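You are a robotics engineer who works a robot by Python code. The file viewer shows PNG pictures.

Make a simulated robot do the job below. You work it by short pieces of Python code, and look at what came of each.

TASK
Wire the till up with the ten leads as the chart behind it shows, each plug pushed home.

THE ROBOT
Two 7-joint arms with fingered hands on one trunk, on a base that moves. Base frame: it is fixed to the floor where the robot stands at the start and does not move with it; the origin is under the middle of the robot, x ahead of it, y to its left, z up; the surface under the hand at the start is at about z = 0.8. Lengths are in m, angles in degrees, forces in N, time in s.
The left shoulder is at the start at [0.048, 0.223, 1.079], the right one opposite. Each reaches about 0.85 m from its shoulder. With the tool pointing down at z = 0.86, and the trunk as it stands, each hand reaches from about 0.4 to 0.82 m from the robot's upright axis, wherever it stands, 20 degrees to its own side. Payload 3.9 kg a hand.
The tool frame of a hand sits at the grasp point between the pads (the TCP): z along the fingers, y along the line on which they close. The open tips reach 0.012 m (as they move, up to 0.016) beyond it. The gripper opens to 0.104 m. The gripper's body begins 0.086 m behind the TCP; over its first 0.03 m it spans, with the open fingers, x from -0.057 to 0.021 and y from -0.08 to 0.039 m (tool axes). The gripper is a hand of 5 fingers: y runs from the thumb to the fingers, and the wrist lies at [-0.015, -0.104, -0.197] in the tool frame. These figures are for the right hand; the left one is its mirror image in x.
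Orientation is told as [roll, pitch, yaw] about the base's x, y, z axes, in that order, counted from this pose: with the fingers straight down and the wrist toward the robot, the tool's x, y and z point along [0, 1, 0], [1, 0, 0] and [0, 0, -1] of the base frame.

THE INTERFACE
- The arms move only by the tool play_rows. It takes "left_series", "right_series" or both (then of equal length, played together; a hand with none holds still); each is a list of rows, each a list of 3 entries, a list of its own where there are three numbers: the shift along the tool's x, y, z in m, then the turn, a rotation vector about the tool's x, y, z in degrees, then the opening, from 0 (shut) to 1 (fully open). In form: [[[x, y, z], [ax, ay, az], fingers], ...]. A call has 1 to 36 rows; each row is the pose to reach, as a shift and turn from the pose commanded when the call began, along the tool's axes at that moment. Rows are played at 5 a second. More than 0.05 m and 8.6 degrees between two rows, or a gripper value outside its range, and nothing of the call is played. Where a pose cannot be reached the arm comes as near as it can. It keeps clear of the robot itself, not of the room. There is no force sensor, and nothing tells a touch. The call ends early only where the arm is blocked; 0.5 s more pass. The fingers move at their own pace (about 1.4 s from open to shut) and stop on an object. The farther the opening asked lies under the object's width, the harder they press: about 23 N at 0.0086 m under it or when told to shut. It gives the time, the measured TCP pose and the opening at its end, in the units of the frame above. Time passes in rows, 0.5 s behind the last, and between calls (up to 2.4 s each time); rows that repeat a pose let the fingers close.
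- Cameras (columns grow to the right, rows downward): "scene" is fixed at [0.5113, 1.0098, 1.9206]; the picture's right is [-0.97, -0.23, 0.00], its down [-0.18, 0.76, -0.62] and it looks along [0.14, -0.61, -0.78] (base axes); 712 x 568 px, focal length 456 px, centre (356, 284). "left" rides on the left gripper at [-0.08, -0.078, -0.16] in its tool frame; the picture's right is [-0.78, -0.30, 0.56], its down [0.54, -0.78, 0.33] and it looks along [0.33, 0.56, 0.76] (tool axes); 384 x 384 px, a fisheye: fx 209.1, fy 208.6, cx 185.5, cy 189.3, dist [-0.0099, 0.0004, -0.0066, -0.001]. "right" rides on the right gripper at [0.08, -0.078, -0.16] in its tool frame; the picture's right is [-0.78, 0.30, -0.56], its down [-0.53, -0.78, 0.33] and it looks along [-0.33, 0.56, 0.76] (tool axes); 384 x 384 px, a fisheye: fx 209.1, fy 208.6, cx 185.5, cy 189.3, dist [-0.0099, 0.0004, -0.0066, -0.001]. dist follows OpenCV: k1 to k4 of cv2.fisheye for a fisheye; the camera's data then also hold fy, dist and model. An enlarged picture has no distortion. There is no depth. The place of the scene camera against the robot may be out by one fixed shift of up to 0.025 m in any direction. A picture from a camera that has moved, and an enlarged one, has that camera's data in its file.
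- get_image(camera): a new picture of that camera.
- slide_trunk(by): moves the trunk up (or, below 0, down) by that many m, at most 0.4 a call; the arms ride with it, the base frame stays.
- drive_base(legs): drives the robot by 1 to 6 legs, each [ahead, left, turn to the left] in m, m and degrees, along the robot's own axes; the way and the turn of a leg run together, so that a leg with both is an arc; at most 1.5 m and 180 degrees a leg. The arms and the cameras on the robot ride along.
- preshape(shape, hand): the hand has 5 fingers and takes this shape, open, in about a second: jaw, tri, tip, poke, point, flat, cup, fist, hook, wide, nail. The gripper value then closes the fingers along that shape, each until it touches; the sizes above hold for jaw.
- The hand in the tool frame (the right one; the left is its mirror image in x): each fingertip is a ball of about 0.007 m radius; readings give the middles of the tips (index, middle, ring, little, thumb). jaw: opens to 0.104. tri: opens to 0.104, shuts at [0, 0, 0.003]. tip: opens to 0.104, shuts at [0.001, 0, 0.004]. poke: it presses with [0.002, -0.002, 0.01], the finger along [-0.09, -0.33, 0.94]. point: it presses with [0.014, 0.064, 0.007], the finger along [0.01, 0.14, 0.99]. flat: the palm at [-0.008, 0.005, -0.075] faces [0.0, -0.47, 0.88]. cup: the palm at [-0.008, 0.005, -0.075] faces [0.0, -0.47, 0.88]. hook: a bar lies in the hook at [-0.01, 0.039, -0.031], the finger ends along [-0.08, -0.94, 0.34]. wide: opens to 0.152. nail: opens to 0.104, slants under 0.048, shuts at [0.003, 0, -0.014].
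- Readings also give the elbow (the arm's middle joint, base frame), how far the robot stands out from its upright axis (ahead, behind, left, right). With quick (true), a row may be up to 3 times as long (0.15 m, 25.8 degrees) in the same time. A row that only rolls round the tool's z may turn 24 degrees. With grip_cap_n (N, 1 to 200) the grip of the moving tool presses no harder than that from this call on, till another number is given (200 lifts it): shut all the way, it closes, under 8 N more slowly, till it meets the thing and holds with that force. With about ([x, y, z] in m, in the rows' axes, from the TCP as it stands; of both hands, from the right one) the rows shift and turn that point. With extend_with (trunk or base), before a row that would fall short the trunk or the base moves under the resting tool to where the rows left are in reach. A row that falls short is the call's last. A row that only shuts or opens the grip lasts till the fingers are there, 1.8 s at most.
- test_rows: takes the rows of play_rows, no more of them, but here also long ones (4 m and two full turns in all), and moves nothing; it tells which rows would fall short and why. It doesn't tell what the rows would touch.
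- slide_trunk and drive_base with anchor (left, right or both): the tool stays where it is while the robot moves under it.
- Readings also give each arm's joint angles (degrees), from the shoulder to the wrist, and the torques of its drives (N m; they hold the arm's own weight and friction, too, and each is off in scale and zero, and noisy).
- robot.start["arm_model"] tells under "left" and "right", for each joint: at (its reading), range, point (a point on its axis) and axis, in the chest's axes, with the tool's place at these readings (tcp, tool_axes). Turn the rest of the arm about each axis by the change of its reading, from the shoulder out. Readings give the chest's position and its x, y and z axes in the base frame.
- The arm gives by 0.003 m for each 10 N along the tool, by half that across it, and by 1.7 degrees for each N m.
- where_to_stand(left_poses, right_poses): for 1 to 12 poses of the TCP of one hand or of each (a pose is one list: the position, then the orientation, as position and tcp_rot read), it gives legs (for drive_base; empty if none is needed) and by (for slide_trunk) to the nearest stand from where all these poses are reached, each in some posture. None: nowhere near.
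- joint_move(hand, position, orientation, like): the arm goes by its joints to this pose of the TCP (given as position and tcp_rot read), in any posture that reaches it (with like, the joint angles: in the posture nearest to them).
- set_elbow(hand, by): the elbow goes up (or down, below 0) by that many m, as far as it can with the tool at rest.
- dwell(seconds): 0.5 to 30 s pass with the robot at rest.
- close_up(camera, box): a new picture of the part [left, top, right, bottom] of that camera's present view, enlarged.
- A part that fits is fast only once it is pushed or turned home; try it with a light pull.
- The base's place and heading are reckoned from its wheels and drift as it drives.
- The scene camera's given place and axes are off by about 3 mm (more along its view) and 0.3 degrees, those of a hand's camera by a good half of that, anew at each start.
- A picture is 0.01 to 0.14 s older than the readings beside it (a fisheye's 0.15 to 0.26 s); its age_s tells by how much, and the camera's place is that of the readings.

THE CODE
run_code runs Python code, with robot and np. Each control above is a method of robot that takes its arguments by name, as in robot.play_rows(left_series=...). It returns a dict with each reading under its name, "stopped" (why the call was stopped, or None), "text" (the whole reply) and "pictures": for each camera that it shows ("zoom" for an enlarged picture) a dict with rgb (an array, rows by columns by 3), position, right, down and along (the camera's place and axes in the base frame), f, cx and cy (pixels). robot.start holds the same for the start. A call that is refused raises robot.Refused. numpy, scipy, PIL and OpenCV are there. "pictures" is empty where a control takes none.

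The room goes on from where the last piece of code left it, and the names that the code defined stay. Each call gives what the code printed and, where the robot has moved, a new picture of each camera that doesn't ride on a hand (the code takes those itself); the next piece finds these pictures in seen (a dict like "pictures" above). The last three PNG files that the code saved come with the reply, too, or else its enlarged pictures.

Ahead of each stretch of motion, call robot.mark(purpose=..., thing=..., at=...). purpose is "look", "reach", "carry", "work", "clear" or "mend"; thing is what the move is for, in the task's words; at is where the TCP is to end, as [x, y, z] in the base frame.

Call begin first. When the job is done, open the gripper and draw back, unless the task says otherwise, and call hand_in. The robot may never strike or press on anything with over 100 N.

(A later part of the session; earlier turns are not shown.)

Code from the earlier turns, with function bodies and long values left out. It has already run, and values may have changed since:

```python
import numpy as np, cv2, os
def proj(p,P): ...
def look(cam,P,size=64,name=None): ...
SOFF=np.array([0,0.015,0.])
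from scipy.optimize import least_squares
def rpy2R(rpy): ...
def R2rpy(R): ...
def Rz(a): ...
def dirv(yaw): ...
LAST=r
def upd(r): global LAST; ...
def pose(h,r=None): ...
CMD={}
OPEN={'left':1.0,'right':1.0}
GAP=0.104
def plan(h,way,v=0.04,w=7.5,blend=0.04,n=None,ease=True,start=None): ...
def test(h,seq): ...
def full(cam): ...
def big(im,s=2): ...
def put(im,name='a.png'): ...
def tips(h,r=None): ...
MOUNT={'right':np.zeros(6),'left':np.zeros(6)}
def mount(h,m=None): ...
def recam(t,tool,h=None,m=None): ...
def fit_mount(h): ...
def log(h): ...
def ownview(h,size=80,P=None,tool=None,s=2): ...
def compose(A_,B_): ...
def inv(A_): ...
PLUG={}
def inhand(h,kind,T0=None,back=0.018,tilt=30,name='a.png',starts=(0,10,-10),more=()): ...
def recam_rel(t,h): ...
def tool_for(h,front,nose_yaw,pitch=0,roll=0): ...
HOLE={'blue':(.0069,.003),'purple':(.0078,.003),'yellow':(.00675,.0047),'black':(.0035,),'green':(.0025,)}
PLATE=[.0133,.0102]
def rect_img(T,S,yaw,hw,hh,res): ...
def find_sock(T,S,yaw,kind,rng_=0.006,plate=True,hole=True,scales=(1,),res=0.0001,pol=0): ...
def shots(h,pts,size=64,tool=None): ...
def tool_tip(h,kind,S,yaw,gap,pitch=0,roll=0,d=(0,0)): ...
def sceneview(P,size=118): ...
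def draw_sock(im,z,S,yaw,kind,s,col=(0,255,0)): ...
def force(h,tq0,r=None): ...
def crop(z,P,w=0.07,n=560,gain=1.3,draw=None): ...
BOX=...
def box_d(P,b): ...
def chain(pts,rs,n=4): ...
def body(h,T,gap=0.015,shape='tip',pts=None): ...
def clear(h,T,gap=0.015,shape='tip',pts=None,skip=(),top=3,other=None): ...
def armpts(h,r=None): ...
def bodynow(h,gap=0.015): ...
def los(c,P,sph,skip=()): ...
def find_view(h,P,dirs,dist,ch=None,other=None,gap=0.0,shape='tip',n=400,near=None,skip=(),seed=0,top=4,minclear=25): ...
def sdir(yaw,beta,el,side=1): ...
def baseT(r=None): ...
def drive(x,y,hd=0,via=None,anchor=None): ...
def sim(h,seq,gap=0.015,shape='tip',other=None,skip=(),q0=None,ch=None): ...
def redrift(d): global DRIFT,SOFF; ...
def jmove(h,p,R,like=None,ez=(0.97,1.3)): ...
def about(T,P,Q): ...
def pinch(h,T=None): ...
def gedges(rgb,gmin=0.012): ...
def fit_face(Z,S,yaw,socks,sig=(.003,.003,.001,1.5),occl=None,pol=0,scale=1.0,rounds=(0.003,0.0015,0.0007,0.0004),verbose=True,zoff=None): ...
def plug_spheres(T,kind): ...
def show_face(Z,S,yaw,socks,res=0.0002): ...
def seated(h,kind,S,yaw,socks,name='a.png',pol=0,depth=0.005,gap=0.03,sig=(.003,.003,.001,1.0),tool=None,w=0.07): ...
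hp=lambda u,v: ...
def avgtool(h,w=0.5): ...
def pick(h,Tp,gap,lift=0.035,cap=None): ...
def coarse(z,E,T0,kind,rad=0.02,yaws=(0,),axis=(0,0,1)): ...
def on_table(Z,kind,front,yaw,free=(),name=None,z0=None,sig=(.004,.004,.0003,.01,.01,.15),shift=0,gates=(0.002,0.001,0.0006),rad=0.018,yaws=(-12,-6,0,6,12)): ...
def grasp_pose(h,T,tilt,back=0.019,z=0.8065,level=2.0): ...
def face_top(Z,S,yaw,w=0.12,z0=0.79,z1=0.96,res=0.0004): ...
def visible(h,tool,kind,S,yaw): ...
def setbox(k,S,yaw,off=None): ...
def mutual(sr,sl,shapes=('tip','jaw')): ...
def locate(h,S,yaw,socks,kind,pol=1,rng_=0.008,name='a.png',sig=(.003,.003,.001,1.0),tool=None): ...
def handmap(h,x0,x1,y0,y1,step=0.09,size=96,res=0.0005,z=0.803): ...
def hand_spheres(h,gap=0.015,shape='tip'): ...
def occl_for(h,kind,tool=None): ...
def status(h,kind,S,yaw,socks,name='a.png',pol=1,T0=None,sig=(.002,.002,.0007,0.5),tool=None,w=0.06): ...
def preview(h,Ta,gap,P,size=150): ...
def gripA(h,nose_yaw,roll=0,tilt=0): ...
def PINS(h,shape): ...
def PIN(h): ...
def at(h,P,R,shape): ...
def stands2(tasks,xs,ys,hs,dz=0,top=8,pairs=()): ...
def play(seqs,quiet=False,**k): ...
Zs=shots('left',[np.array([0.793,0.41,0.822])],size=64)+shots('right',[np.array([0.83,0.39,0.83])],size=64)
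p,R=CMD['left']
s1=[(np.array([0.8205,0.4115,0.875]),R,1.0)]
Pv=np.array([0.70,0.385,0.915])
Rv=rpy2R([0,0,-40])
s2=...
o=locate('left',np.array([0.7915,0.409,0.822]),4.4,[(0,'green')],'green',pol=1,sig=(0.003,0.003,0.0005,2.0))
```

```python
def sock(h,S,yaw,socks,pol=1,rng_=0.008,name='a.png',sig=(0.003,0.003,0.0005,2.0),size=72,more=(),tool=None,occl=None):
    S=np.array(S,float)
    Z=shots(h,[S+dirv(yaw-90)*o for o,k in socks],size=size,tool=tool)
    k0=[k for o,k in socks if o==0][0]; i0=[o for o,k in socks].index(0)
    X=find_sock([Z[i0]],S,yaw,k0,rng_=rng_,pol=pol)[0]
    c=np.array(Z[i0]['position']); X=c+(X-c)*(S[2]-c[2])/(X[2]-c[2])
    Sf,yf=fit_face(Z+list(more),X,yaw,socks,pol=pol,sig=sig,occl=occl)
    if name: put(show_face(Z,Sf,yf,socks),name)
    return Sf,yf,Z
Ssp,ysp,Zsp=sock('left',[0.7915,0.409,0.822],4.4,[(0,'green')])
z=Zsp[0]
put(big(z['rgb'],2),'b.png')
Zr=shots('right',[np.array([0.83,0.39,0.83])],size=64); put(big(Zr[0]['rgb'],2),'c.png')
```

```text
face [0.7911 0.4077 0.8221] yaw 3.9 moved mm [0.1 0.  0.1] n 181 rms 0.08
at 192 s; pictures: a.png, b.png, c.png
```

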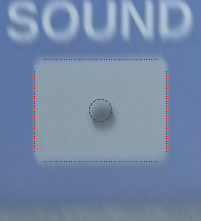

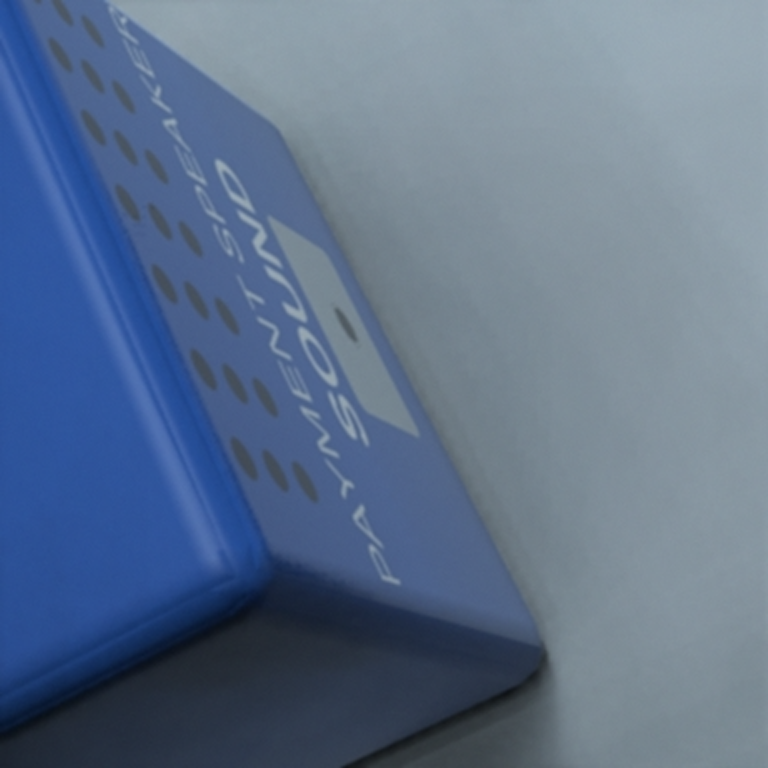

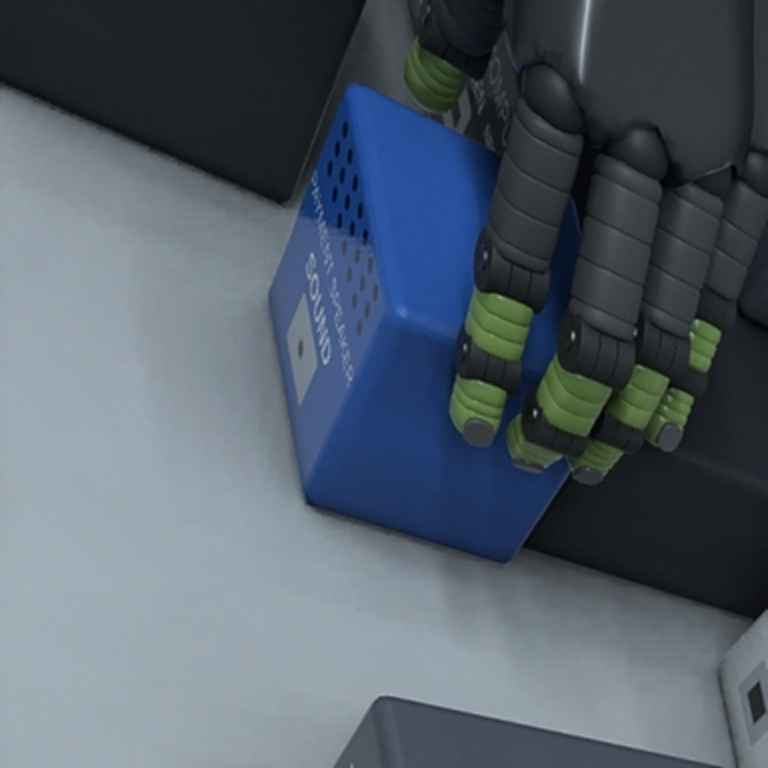

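```python
Rg=gripA('left',-91.9)
Pg=np.array([0.6703,0.3671,0.8055])-dirv(-91.9)*0.017
Tg=at('left',Pg,Rg,'nail')
Ppre=Tg[0]+np.array([0,0,0.075])
s2=plan('left',[(np.array([0.8205,0.4105,0.925]),R,1.0,0.02),(np.array([0.75,0.385,0.93]),rpy2R([0,0,-55]),1.0,0.04),(Ppre,Rg,1.0)],v=0.04,w=8)
sim('left',s2,gap=None,shape='jaw')
robot.mark(purpose='reach',thing='green lead plug',at=[float(x) for x in Tg[0]])
play({'left':s2})
upd(robot.preshape(shape='nail',hand='left')); print(LAST['left_fingertips'],LAST['left_finger_gap']); OPEN['left']=1.0
s3=plan('left',[(Tg[0]+np.array([0,0,0.028]),Rg,0.021/GAP)],n=6)
play({'left':s3})
print(LAST['left_fingertips'],LAST['left_finger_gap'])
```

```text
left rows 14 clear (8.7, 'scanner', 'thumb', 1) margin 22 ikerr 0.0002 q [ 94.  46. -89. 122.  55. -71.  64.]
left [0.6734 0.3857 0.865 ] [-0.1, -0.1, -2.1] gap 0.0971 q [ 95  46 -90 122  55 -70  64] elb [0.4  0.66 1.07] err mm [ 1.4 -1.4 -0.8] deg 0.2
[[0.0, 0.0582, 0.0012], [0.0091, -0.004, -0.0445], [0.0259, -0.0064, -0.0525], [0.0362, -0.0097, -0.0555], [0.0003, -0.0586, 0.001]] 0.0927
left [0.6721 0.3872 0.8189] [-0.1, -0.1, -2.1] gap 0.0272 q [ 91  45 -94 121  48 -67  67] elb [0.4  0.66 1.04] err mm [0.1 0.1 0.1] deg 0.2
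[[-0.003, 0.0182, -0.0145], [0.0088, -0.0038, -0.0477], [0.0247, -0.0067, -0.0564], [0.036, -0.0081, -0.062], [-0.0017, -0.0218, -0.015]] 0.0272
at 200 s; pictures: scene
```

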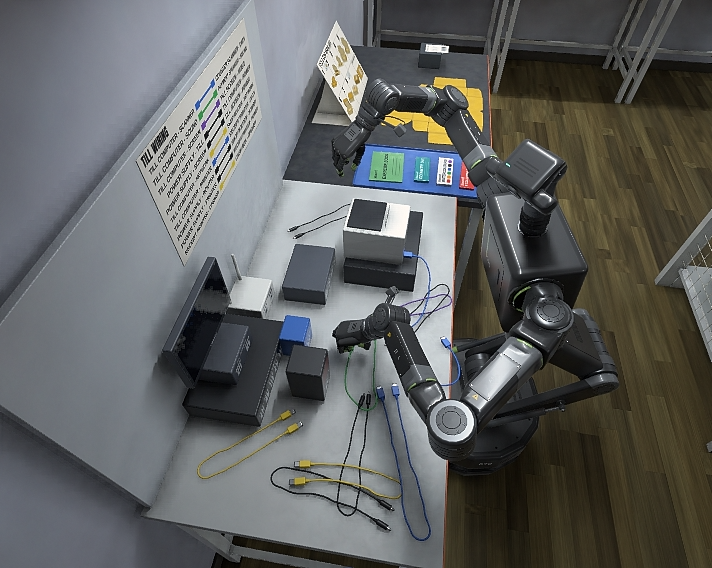

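```python
upd(robot.dwell(seconds=0.5)) if False else None
print(LAST['left_fingertips'],LAST['left_finger_gap'],pose('left')[0],CMD['left'][0])
Zg=shots('left',[Pg+np.array([0,0,0.005])],size=72)
TG1=on_table(Zg,'green',(0.6703,0.3671),-91.9,name='b.png')
put(big(Zg[0]['rgb'],2),'a.png')
zl=full('left'); put(big(zl['rgb'],2),'c.png')
```

```text
[[-0.003, 0.0182, -0.0145], [0.0088, -0.0038, -0.0477], [0.0247, -0.0067, -0.0564], [0.036, -0.0081, -0.062], [-0.0017, -0.0218, -0.015]] 0.0272 [0.6721 0.3872 0.8189] [0.672  0.3871 0.8188]
green front [0.6712 0.3669 0.8056] rpy [  0.1   0.3 -92.4] (365, 0.11, array([], dtype=float64)) {}
at 200 s; pictures: b.png, a.png, c.png
```

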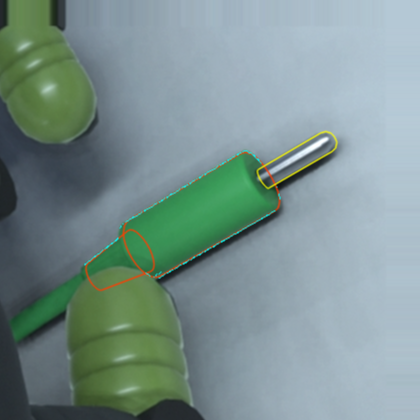

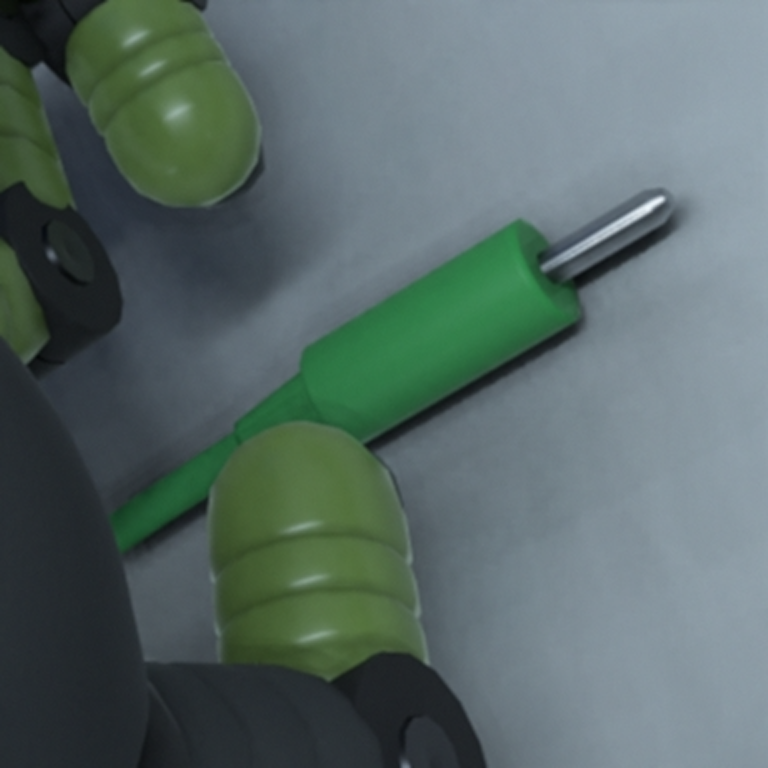

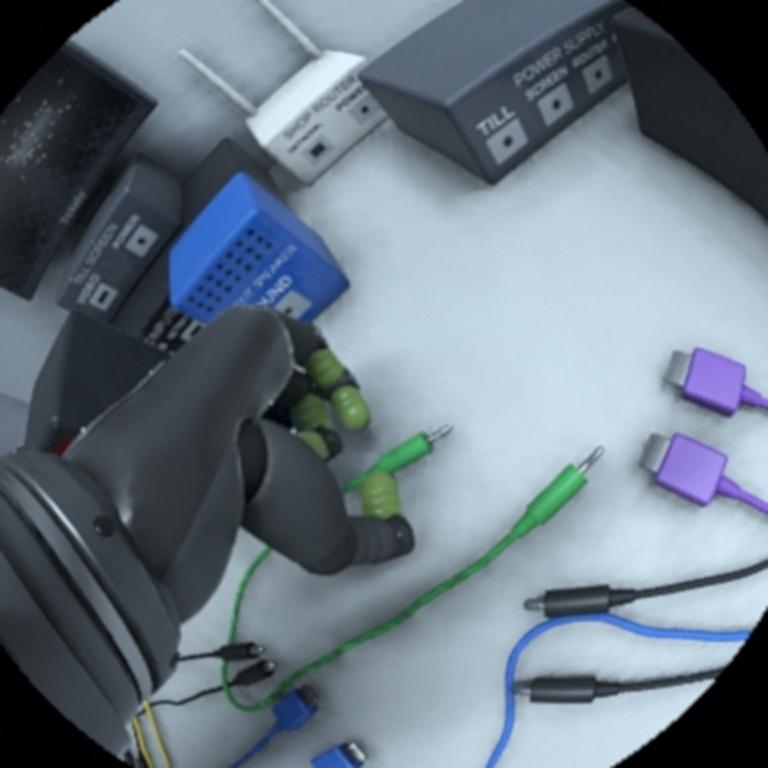

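```python
Z2=shots('left',[Ssp],size=64)
Sb,yb=fit_face(Zsp+Z2,Ssp,ysp,[(0,'green')],pol=1,sig=(0.003,0.003,0.003,2.0))
put(show_face(Z2,Sb,yb,[(0,'green')]),'a.png')
Rg=gripA('left',-92.4)
Pg=np.array([0.6712,0.3669,0.8072])-dirv(-92.4)*0.016
Tg=at('left',Pg,Rg,'nail')
tq0=np.array(LAST['left_joint torques'])
s=plan('left',[(Tg[0],Rg,0.021/GAP)],n=4)
play({'left':s}); print(force('left',tq0),LAST['left_fingertips'],tips('left'))
```

```text
face [0.7901 0.4073 0.8264] yaw 4.1 moved mm [-0.9 -0.4  4.3] n 242 rms 0.07
left [0.6734 0.3837 0.7928] [-0.1, 0.0, -2.7] gap 0.0215 q [ 88  45 -95 119  44 -65  67] elb [0.4  0.65 1.03] err mm [ 0.4 -2.1  0.3] deg 0.3
[-0.5  0.2 -1.4] [[-0.0034, 0.0164, -0.0136], [0.0085, -0.0036, -0.0462], [0.0247, -0.0075, -0.0549], [0.0357, -0.0089, -0.0621], [-0.0025, -0.018, -0.0148]] [[0.6896 0.3796 0.8064]
 [0.6702 0.3924 0.839 ]
 [0.6671 0.4088 0.8477]
 [0.6662 0.4199 0.8548]
 [0.6553 0.3821 0.8076]]
at 201 s; pictures: scene, a.png
```

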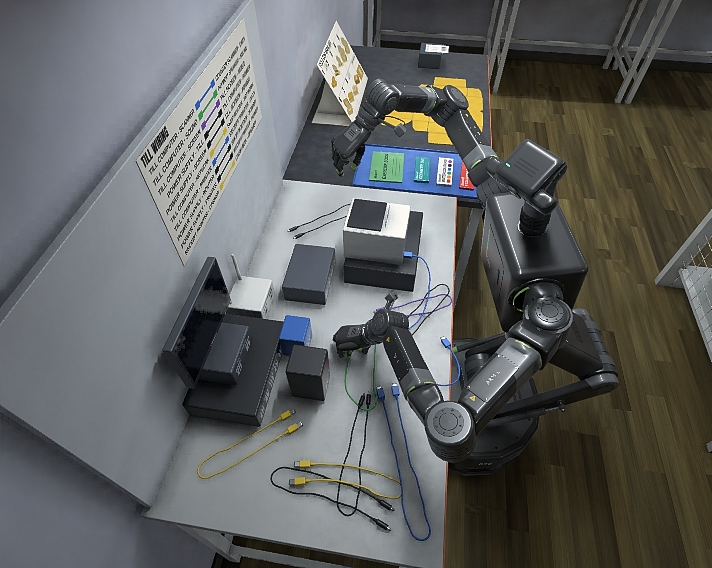

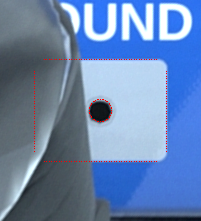

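```python
z0=ownview('left',size=64,P=Pg)
robot.mark(purpose='carry',thing='green lead plug',at=[0.776,0.408,0.811])
p,R=CMD['left']
play({'left':[(p,R,0.0)]},grip_cap_n=5)
print(LAST['left_fingertips'],LAST['left_finger_gap'])
z1=ownview('left',size=64,P=Pg)
play({'left':[(p+np.array([0,0,0.008]),R,0.0),(p+np.array([0,0,0.016]),R,0.0)]})
print(LAST['left_fingertips'],LAST['left_finger_gap'])
put(np.hstack([big(z0['rgb'],2),big(z1['rgb'],2)]),'a.png')
```

```text
left [0.6736 0.3842 0.7932] [-0.2, -0.1, -2.6] gap 0.0105 q [ 88  45 -95 119  44 -65  67] elb [0.4  0.66 1.03] err mm [ 0.6 -1.6  0.7] deg 0.3
[[-0.0046, 0.0113, -0.0145], [0.0085, -0.0036, -0.0462], [0.0247, -0.0075, -0.0549], [0.0357, -0.0089, -0.0621], [-0.0029, -0.0122, -0.0151]] 0.0105
left [0.6735 0.3843 0.808 ] [-0.2, -0.1, -2.6] gap 0.0059 q [ 90  45 -95 120  46 -66  67] elb [0.4  0.66 1.04] err mm [ 0.5 -1.5 -0.5] deg 0.3
[[-0.005, 0.0092, -0.0141], [0.0091, -0.004, -0.0545], [0.0252, -0.0067, -0.0614], [0.036, -0.0083, -0.0685], [-0.0032, -0.0124, -0.0153]] 0.0059
at 203 s; pictures: scene, a.png
```

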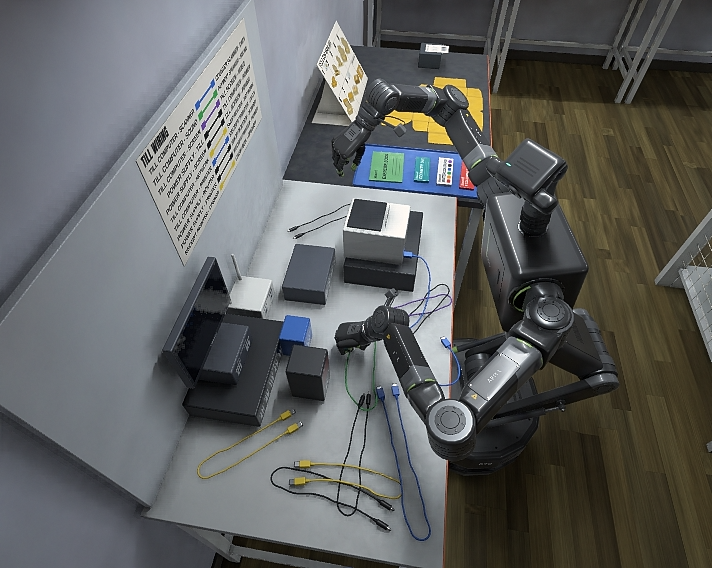

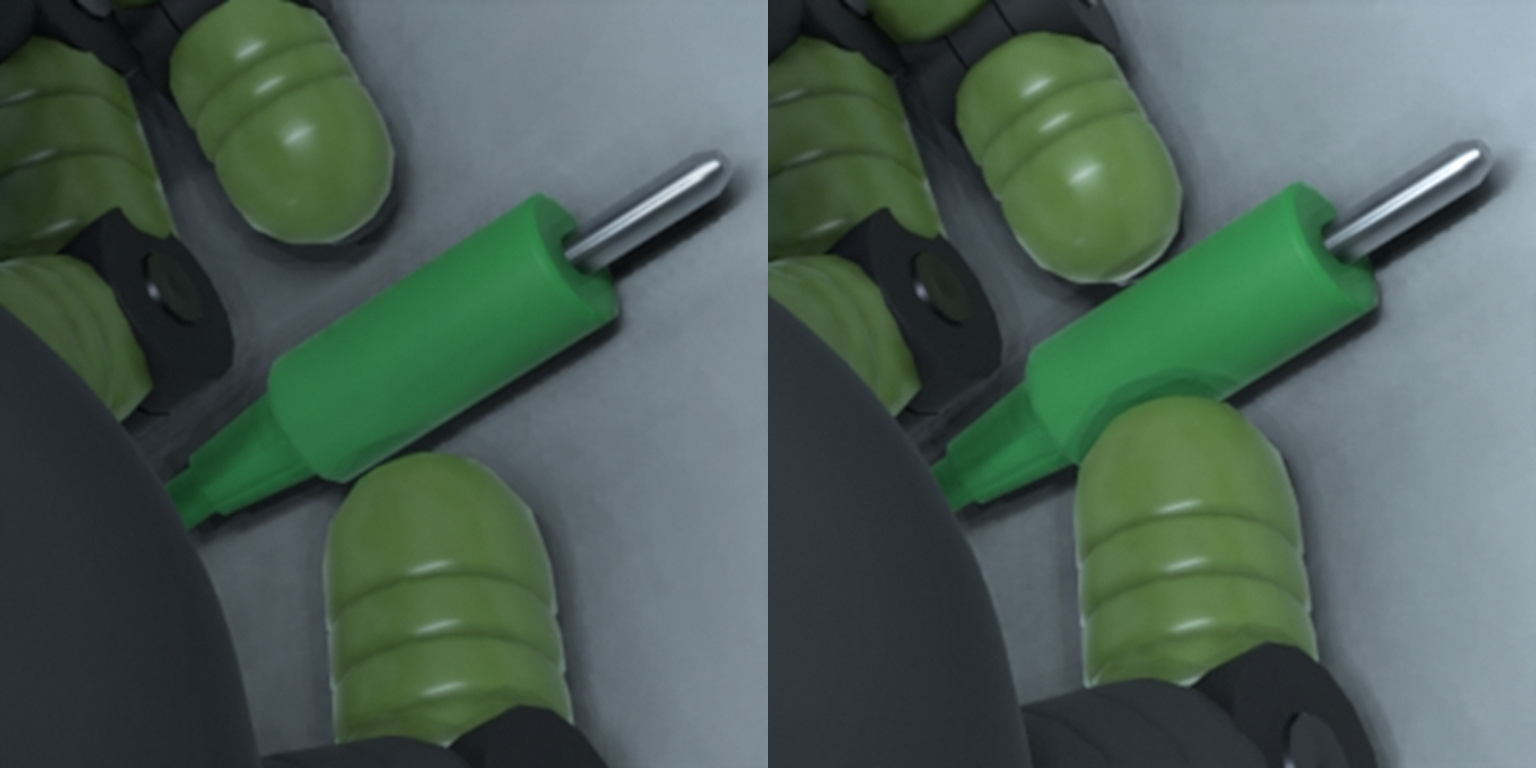

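```python
T0=compose(inv(Tg),(np.array([0.6712,0.3669,0.8055]),Rz(-92.4)))
inhand('left','green',T0=T0,name='a.png',starts=(0,))
Zr=shots('right',[Pg+np.array([0,0,0.016])],size=64); put(big(Zr[0]['rgb'],2),'b.png')
```

```text
pinch in plug frame mm [-16.1   0.4   1.9] plug in base [0.6704 0.3659 0.8204] rpy [  0.    3.1 -91.7] (392, 0.15, array([], dtype=float64))
at 203 s; pictures: a.png, b.png
```

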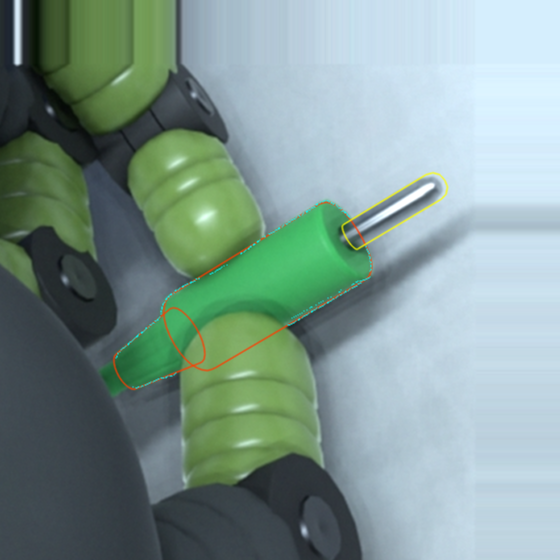

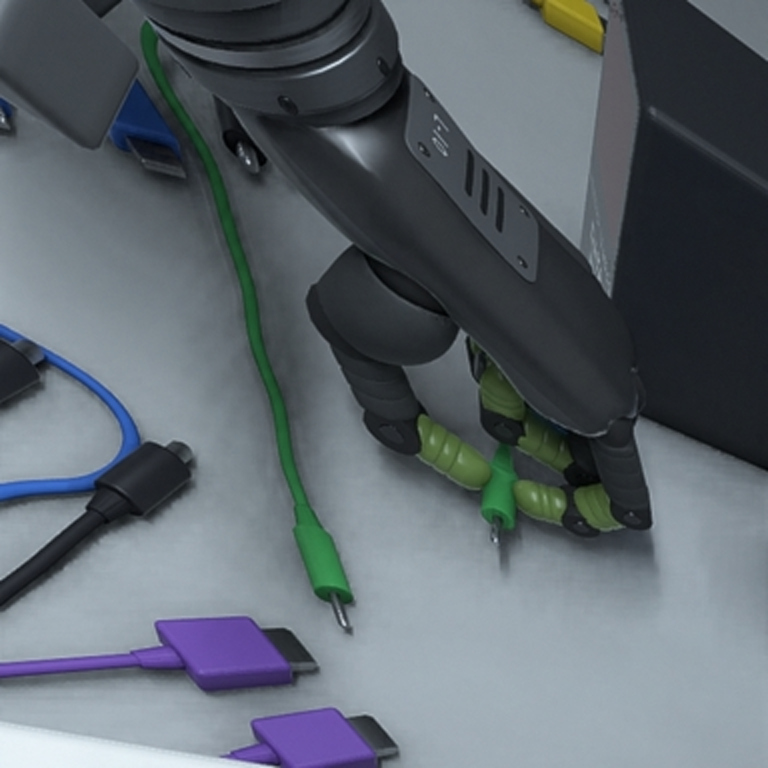

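```python
p,R=CMD['left']
play({'left':[(p+np.array([0,0,0.004]),R,0.0),(p+np.array([0,0,0.006]),R,0.0)]},grip_cap_n=12)
print(LAST['left_fingertips'],LAST['left_finger_gap'])
```

```text
left [0.6749 0.3851 0.8139] [-0.2, 0.0, -2.6] gap 0.0053 q [ 91  45 -95 120  48 -66  66] elb [0.4  0.66 1.05] err mm [ 1.9 -0.7 -0.6] deg 0.3
[[-0.0039, 0.0082, -0.0147], [0.0085, -0.0022, -0.0576], [0.025, -0.0031, -0.0652], [0.0372, -0.0055, -0.0696], [-0.0032, -0.0108, -0.0158]] 0.0053
at 204 s; pictures: scene
```

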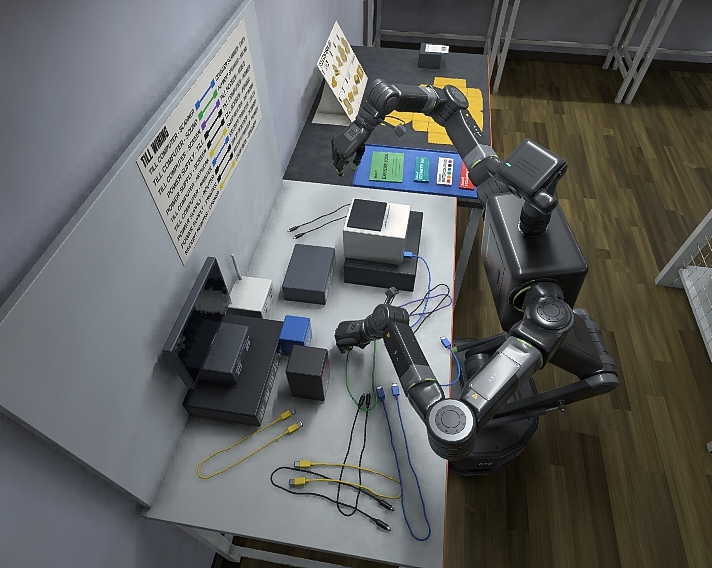

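```python
inhand('left','green',T0=PLUG['left'],name='a.png',starts=(0,))
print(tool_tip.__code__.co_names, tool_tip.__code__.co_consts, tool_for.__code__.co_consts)
Ssp=Sb; ysp=4.1
Tt=tool_tip('left','green',Ssp,ysp,0.015); print(Tt[0],R2rpy(Tt[1]))
print(clear('left',Tt,0.008,'nail'))
Th=tool_tip('left','green',Ssp,ysp,-0.014); print(clear('left',Th,0.008,'nail'))
```

```text
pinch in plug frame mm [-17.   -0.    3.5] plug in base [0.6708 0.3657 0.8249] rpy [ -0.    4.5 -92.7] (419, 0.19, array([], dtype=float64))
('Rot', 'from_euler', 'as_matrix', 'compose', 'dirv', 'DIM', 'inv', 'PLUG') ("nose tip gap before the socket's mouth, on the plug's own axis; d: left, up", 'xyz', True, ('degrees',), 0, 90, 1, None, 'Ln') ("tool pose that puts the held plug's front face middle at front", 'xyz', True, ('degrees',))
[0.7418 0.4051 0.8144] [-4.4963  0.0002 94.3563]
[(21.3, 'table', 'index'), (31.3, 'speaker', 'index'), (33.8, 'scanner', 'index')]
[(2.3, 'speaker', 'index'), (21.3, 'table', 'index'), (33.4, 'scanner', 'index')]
at 204 s; pictures: a.png
```

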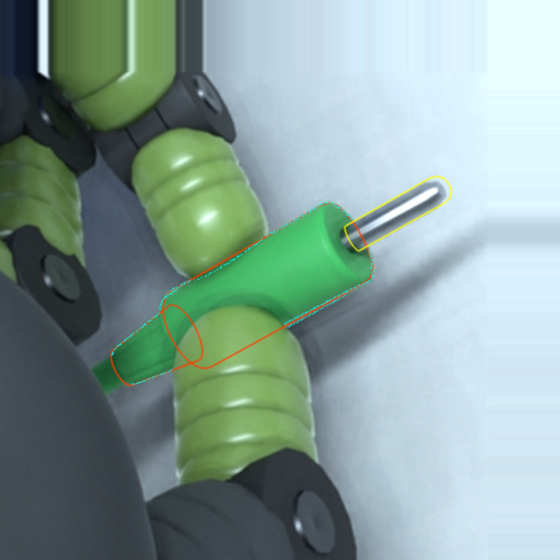

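```python
Tt=tool_tip('left','green',Ssp,ysp,0.02)
p,R=CMD['left']
mid=(np.array([0.695,0.395,0.816]),rpy2R([-2,0,45]))
s=plan('left',[(mid[0],mid[1],0.0,0.03),(Tt[0],Tt[1],0.0)],v=0.02,w=7)
sim('left',s,gap=0.008,shape='nail'); print(test('left',s))
```

```text
left rows 16 clear (21.3, 'table', 'index', 0) margin 3 ikerr 0.0001 q [  93.   15.  -95.   83.   62. -112.  146.]
every row is in reach
left fingertips at the last pose, as now bent (base frame): [[0.74, 0.412, 0.829], [0.725, 0.401, 0.871], [0.708, 0.398, 0.877], [0.696, 0.396, 0.881], [0.741, 0.393, 0.831]]
at 204 s; pictures: scene
```

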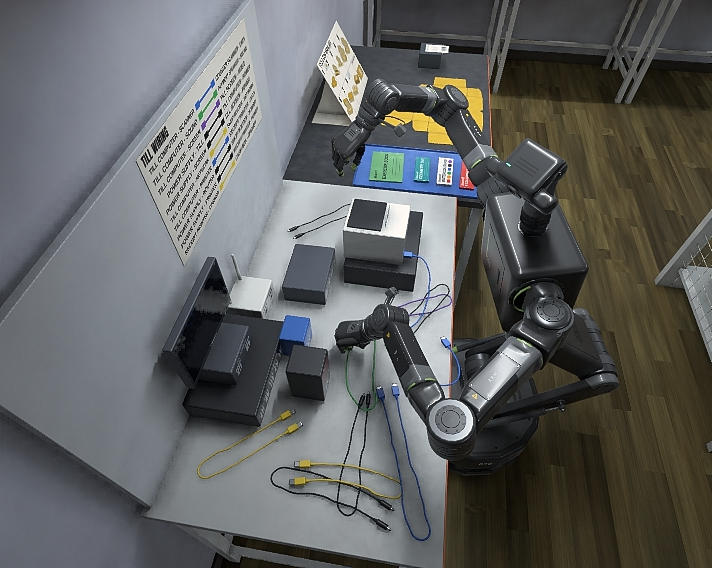

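```python
play({'left':s})
print(LAST['left_fingertips'],LAST['left_finger_gap'])
```

```text
left [0.739  0.4035 0.8158] [-4.5, -0.2, 94.2] gap 0.0048 q [  98   13 -102   83   68 -107  148] elb [0.52 0.52 1.07] err mm [ 2.2 -1.3  1.4] deg 0.3
[[-0.0039, 0.0082, -0.0147], [0.0085, -0.0022, -0.0576], [0.025, -0.0031, -0.0652], [0.0372, -0.0055, -0.0696], [-0.0027, -0.0109, -0.0149]] 0.0048
at 208 s; pictures: scene
```

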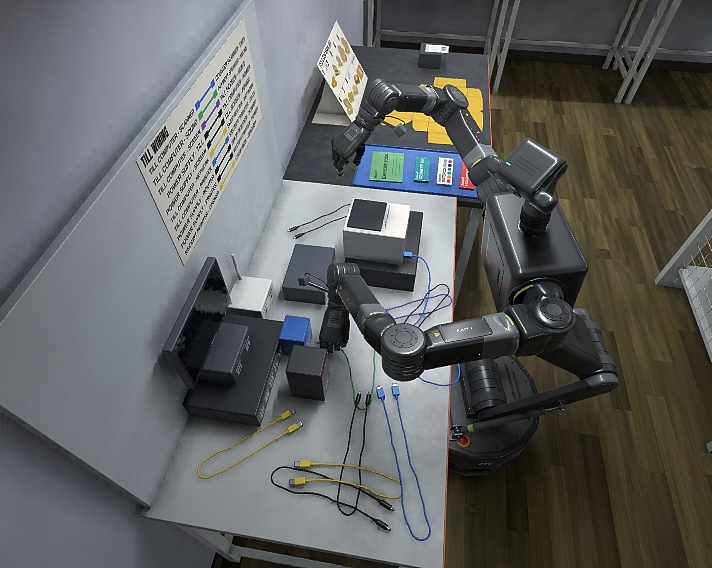

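```python
inhand('left','green',T0=PLUG['left'],name='a.png',starts=(0,))
zl=full('left'); put(big(zl['rgb'],2),'b.png')
Zr=shots('right',[Ssp-dirv(4)*0.02],size=64); put(big(Zr[0]['rgb'],2),'c.png')
```

```text
pinch in plug frame mm [-17.1   0.    4.1] plug in base [0.7557 0.4053 0.8241] rpy [0.1 4.1 6. ] (322, 0.14, array([], dtype=float64))
at 208 s; pictures: a.png, b.png, c.png
```

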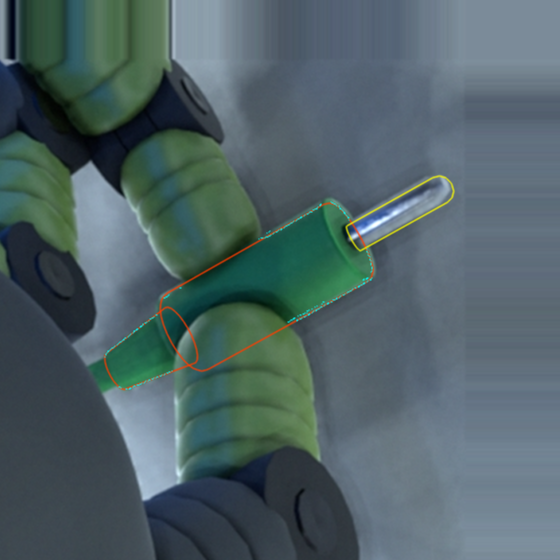

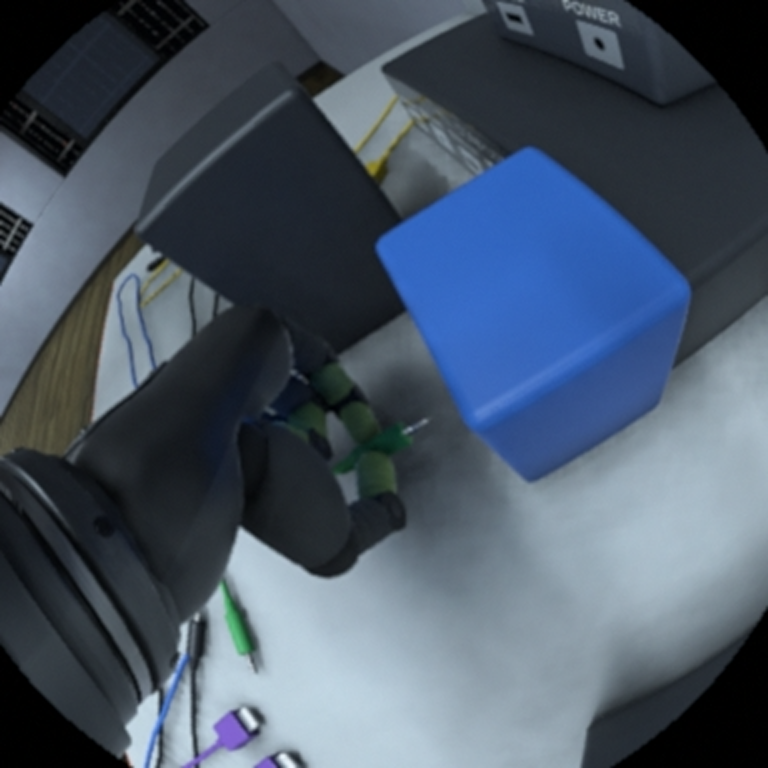

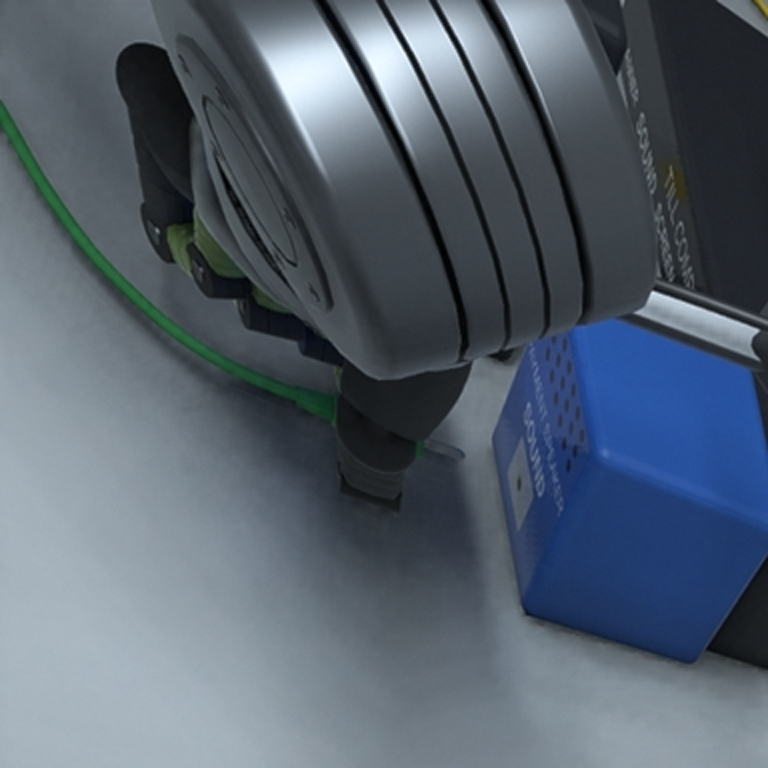

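```python
Tp=compose(CMD['left'],PLUG['left']); tip=Tp[0]+Tp[1][:,0]*0.014
print('tip',tip,'S',Ssp)
zr=shots('right',[Ssp-dirv(4)*0.015],size=32)[0]
im=big(zr['rgb'],2).copy(); 
for P,c in ((tip,(255,0,0)),(Ssp,(0,255,0)),(Tp[0],(255,255,0))):
    u,v=proj(zr,P)*2+0.5; cv2.circle(im,(int(u),int(v)),3,c,1)
print(zr['f'],zr['position'],proj(zr,tip)*2,proj(zr,Ssp)*2)
put(im,'a.png')
zl=shots('left',[Ssp+np.array([0.01,-0.01,0.03])],size=150)[0]
im=big(zl['rgb'],2).copy()
f_=dirv(ysp); l_=dirv(ysp+90)
for a in (0,0.068):
  for b in (-0.0385,0.0385):
    for zz in (0.8,0.891,0.895):
        P=Ssp+f_*a+l_*b; P[2]=zz
        u,v=proj(zl,P)*2+0.5; cv2.circle(im,(int(u),int(v)),2,(255,0,0) if zz!=0.895 else (255,255,0),1)
put(im,'b.png')
```

```text
tip [0.7696 0.4068 0.8231] S [0.7901 0.4073 0.8264]
1279.0 [ 0.6477 -0.0143  1.2467] [387.5296 411.26  ] [522.5963 452.1191]
at 208 s; pictures: a.png, b.png
```

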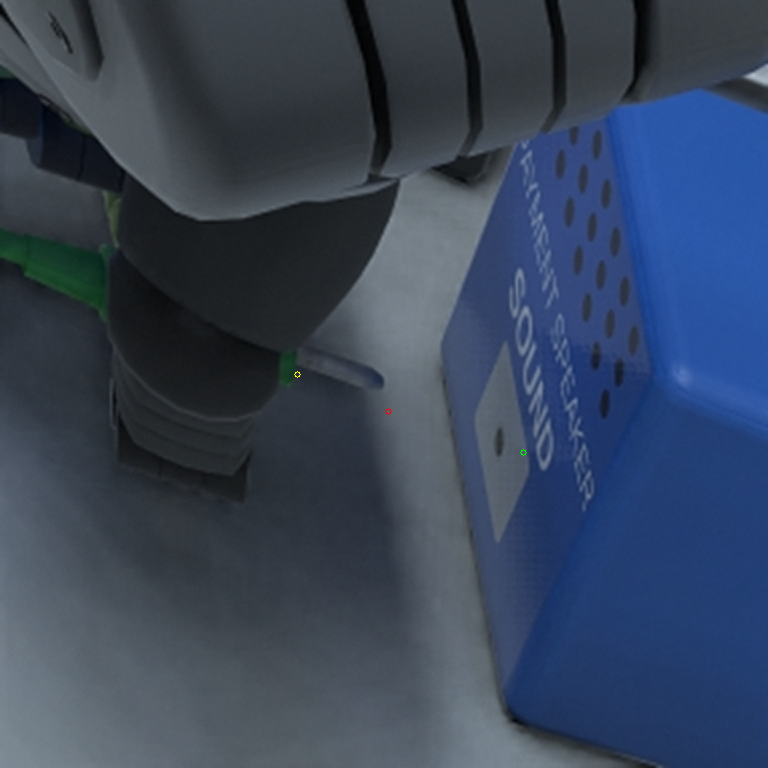

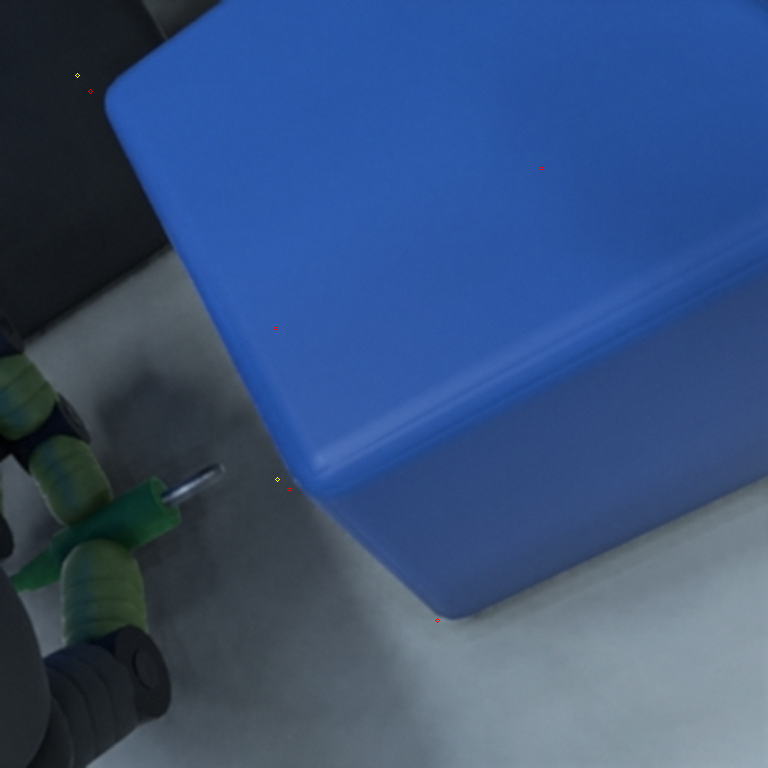

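```python
print(MOUNT)
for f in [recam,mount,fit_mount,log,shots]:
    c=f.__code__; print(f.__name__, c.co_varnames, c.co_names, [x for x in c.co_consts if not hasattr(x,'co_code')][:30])
zraw=look('left',Ssp,64); zc=recam(zraw,pose('left'),'left')
print({k:zraw[k] for k in zraw if k!='rgb'}); print({k:zc[k] for k in zc if k not in('rgb',)})
print(Z2[0]['position'],Zsp[0]['position'],Z2[0].get('tool'),Zsp[0].get('tool'))
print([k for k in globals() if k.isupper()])
```

```text
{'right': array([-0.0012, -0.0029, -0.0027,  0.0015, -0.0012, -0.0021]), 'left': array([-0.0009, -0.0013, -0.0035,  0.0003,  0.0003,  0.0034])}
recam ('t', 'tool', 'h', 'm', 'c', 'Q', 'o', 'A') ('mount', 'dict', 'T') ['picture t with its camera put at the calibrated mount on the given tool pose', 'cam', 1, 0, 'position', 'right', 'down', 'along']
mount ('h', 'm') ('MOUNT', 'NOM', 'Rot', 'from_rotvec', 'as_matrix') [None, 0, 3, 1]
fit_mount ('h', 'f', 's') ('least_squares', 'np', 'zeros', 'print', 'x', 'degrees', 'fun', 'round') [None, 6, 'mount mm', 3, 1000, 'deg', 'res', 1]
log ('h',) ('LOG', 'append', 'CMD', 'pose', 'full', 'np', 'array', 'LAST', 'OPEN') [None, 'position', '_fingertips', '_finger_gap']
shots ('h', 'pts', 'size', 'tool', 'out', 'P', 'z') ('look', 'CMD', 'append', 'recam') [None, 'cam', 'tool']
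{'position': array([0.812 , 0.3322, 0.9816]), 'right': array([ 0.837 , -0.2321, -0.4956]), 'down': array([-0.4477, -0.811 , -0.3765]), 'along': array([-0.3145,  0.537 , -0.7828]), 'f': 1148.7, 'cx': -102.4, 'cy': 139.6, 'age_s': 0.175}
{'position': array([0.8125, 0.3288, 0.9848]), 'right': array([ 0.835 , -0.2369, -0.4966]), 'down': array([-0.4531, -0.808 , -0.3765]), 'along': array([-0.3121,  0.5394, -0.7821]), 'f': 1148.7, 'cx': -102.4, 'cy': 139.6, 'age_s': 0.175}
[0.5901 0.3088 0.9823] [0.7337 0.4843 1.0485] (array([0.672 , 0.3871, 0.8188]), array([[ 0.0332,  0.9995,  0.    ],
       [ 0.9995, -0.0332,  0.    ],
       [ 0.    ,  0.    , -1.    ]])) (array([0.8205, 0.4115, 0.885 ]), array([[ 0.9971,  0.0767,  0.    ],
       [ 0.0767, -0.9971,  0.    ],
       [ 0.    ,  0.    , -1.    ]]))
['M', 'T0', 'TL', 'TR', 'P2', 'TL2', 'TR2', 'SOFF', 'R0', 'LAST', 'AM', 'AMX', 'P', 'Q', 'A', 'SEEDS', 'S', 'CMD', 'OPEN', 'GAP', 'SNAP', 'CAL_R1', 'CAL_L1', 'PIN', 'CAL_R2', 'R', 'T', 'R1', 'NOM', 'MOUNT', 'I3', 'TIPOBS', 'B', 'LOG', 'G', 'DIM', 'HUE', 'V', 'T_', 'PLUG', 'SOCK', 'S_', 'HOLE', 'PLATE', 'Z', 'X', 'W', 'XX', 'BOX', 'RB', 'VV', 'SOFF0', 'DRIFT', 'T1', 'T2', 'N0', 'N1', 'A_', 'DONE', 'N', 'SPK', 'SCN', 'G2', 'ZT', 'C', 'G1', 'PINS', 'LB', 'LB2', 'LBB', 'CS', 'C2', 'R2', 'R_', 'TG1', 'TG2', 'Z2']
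at 208 s; pictures: 929_zoom.png
```

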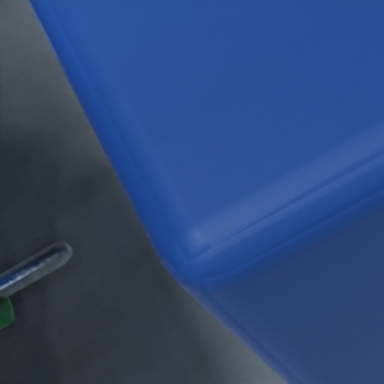

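```python
zs=look('scene',Ssp-SOFF*0-dirv(4)*0.01,60)
print(zs['f'],zs['rgb'].shape)
put(np.clip(big(zs['rgb'],1.4).astype(float)*1.8,0,255).astype(np.uint8) if False else np.clip(zs['rgb'].astype(float)*1.8,0,255).astype(np.uint8),'a.png')
put(np.hstack([big(Z2[0]['rgb'],2),big(Zsp[0]['rgb'],2)]),'b.png')
print(PLATE,HOLE)
```

```text
5390.3 (568, 712, 3)
[0.0133, 0.0102] {'blue': (0.0069, 0.003), 'purple': (0.0078, 0.003), 'yellow': (0.00675, 0.0047), 'black': (0.0035,), 'green': (0.00225,)}
at 208 s; pictures: a.png, b.png
```

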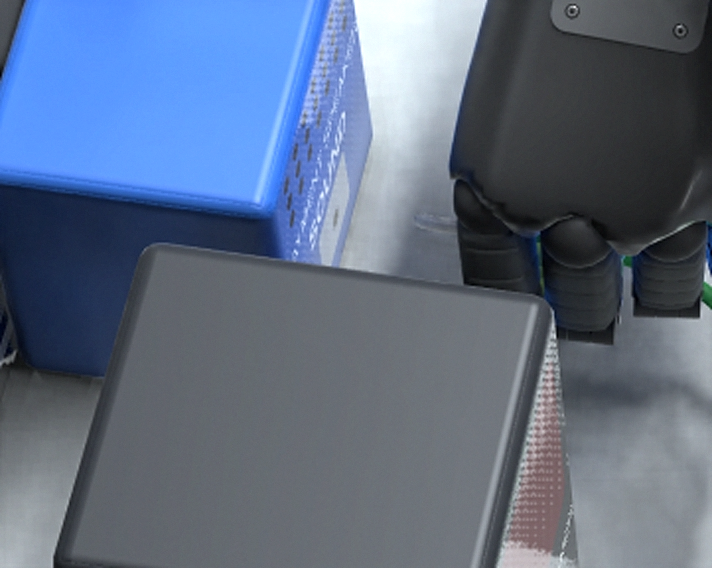

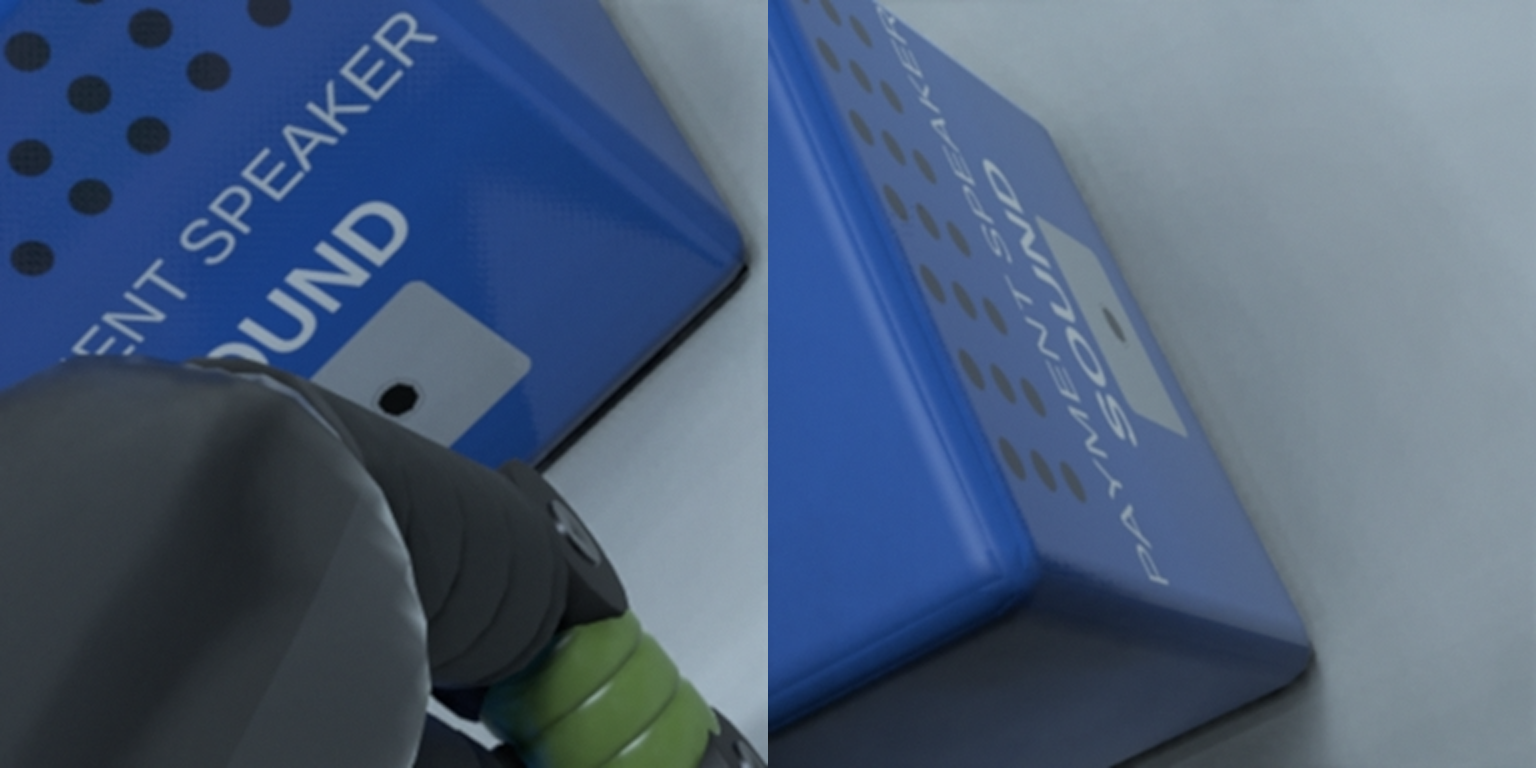

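```python
def relvec(obs,S,yaw):
    """obs: (picture, uv of hole, uv of tip). offset of tip from hole, in socket axes (in,left,up), mm"""
    def f(d):
        return np.concatenate([((proj(z,S+d)-proj(z,S))-(np.array(t,float)-np.array(hh,float)))/z['f']*np.linalg.norm(S-z['position']) for z,hh,t in obs])*1000
    s=least_squares(f,np.zeros(3),x_scale=0.001)
    d=Rz(yaw).T@s.x
    print('tip-hole (in,left,up) mm',np.round(d*1000,1),'res',np.round(s.fun,2))
    return d
zs=look('scene',Ssp-dirv(4)*0.008,30); print(zs['f'])
zr=shots('right',[Ssp-dirv(4)*0.015],size=24)[0]
g=lambda im,k:np.clip(im.astype(float)*k,0,255).astype(np.uint8)
put(g(zs['rgb'],1.5),'a.png'); put(g(big(zr['rgb'],2),1.6),'b.png')
```

```text
7288.3
at 208 s; pictures: a.png, b.png
```

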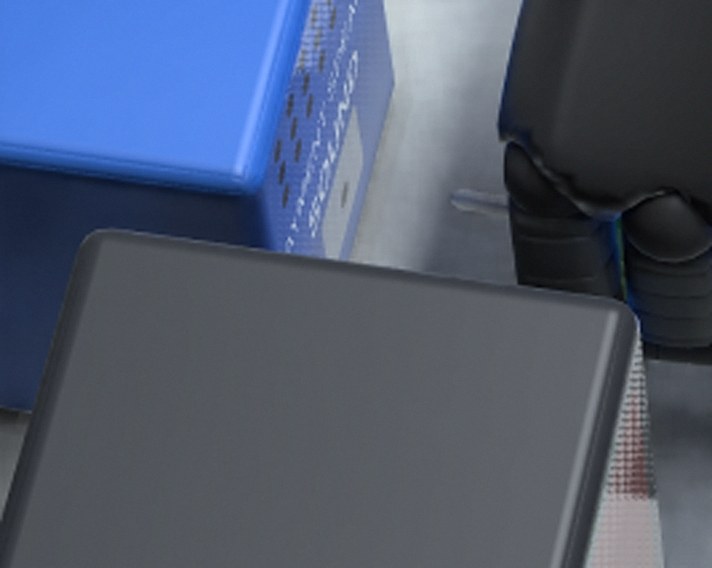

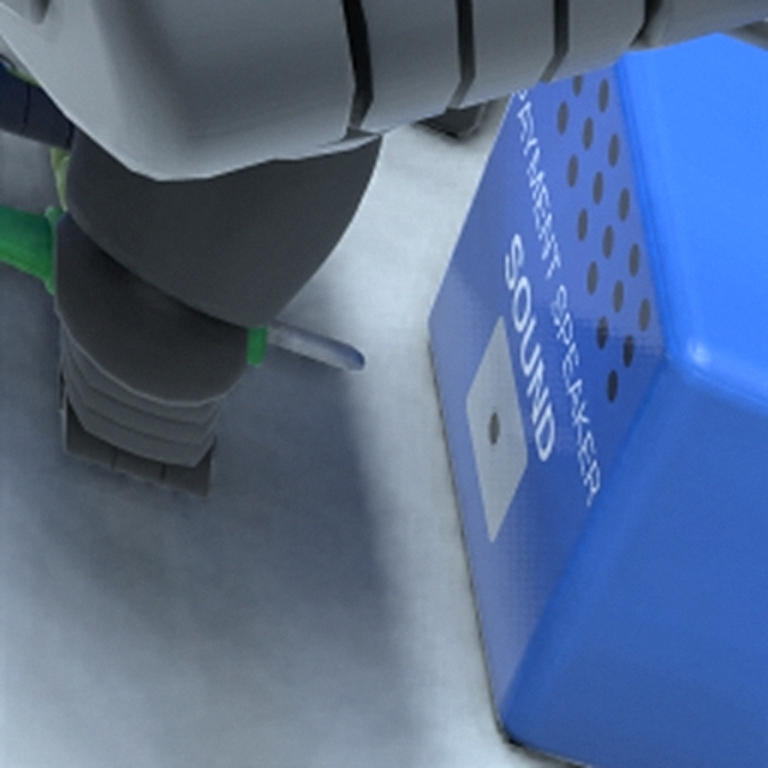

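```python
d=relvec([(zs,(345,195),(451,198)),(zr,(494/2,428/2),(366/2,364/2))],Ssp,4.1)
```

```text
tip-hole (in,left,up) mm [-19.   -0.4   3.3] res [ 0.11  0.04  0.08 -0.  ]
at 208 s; pictures: none, as the robot has not moved
```

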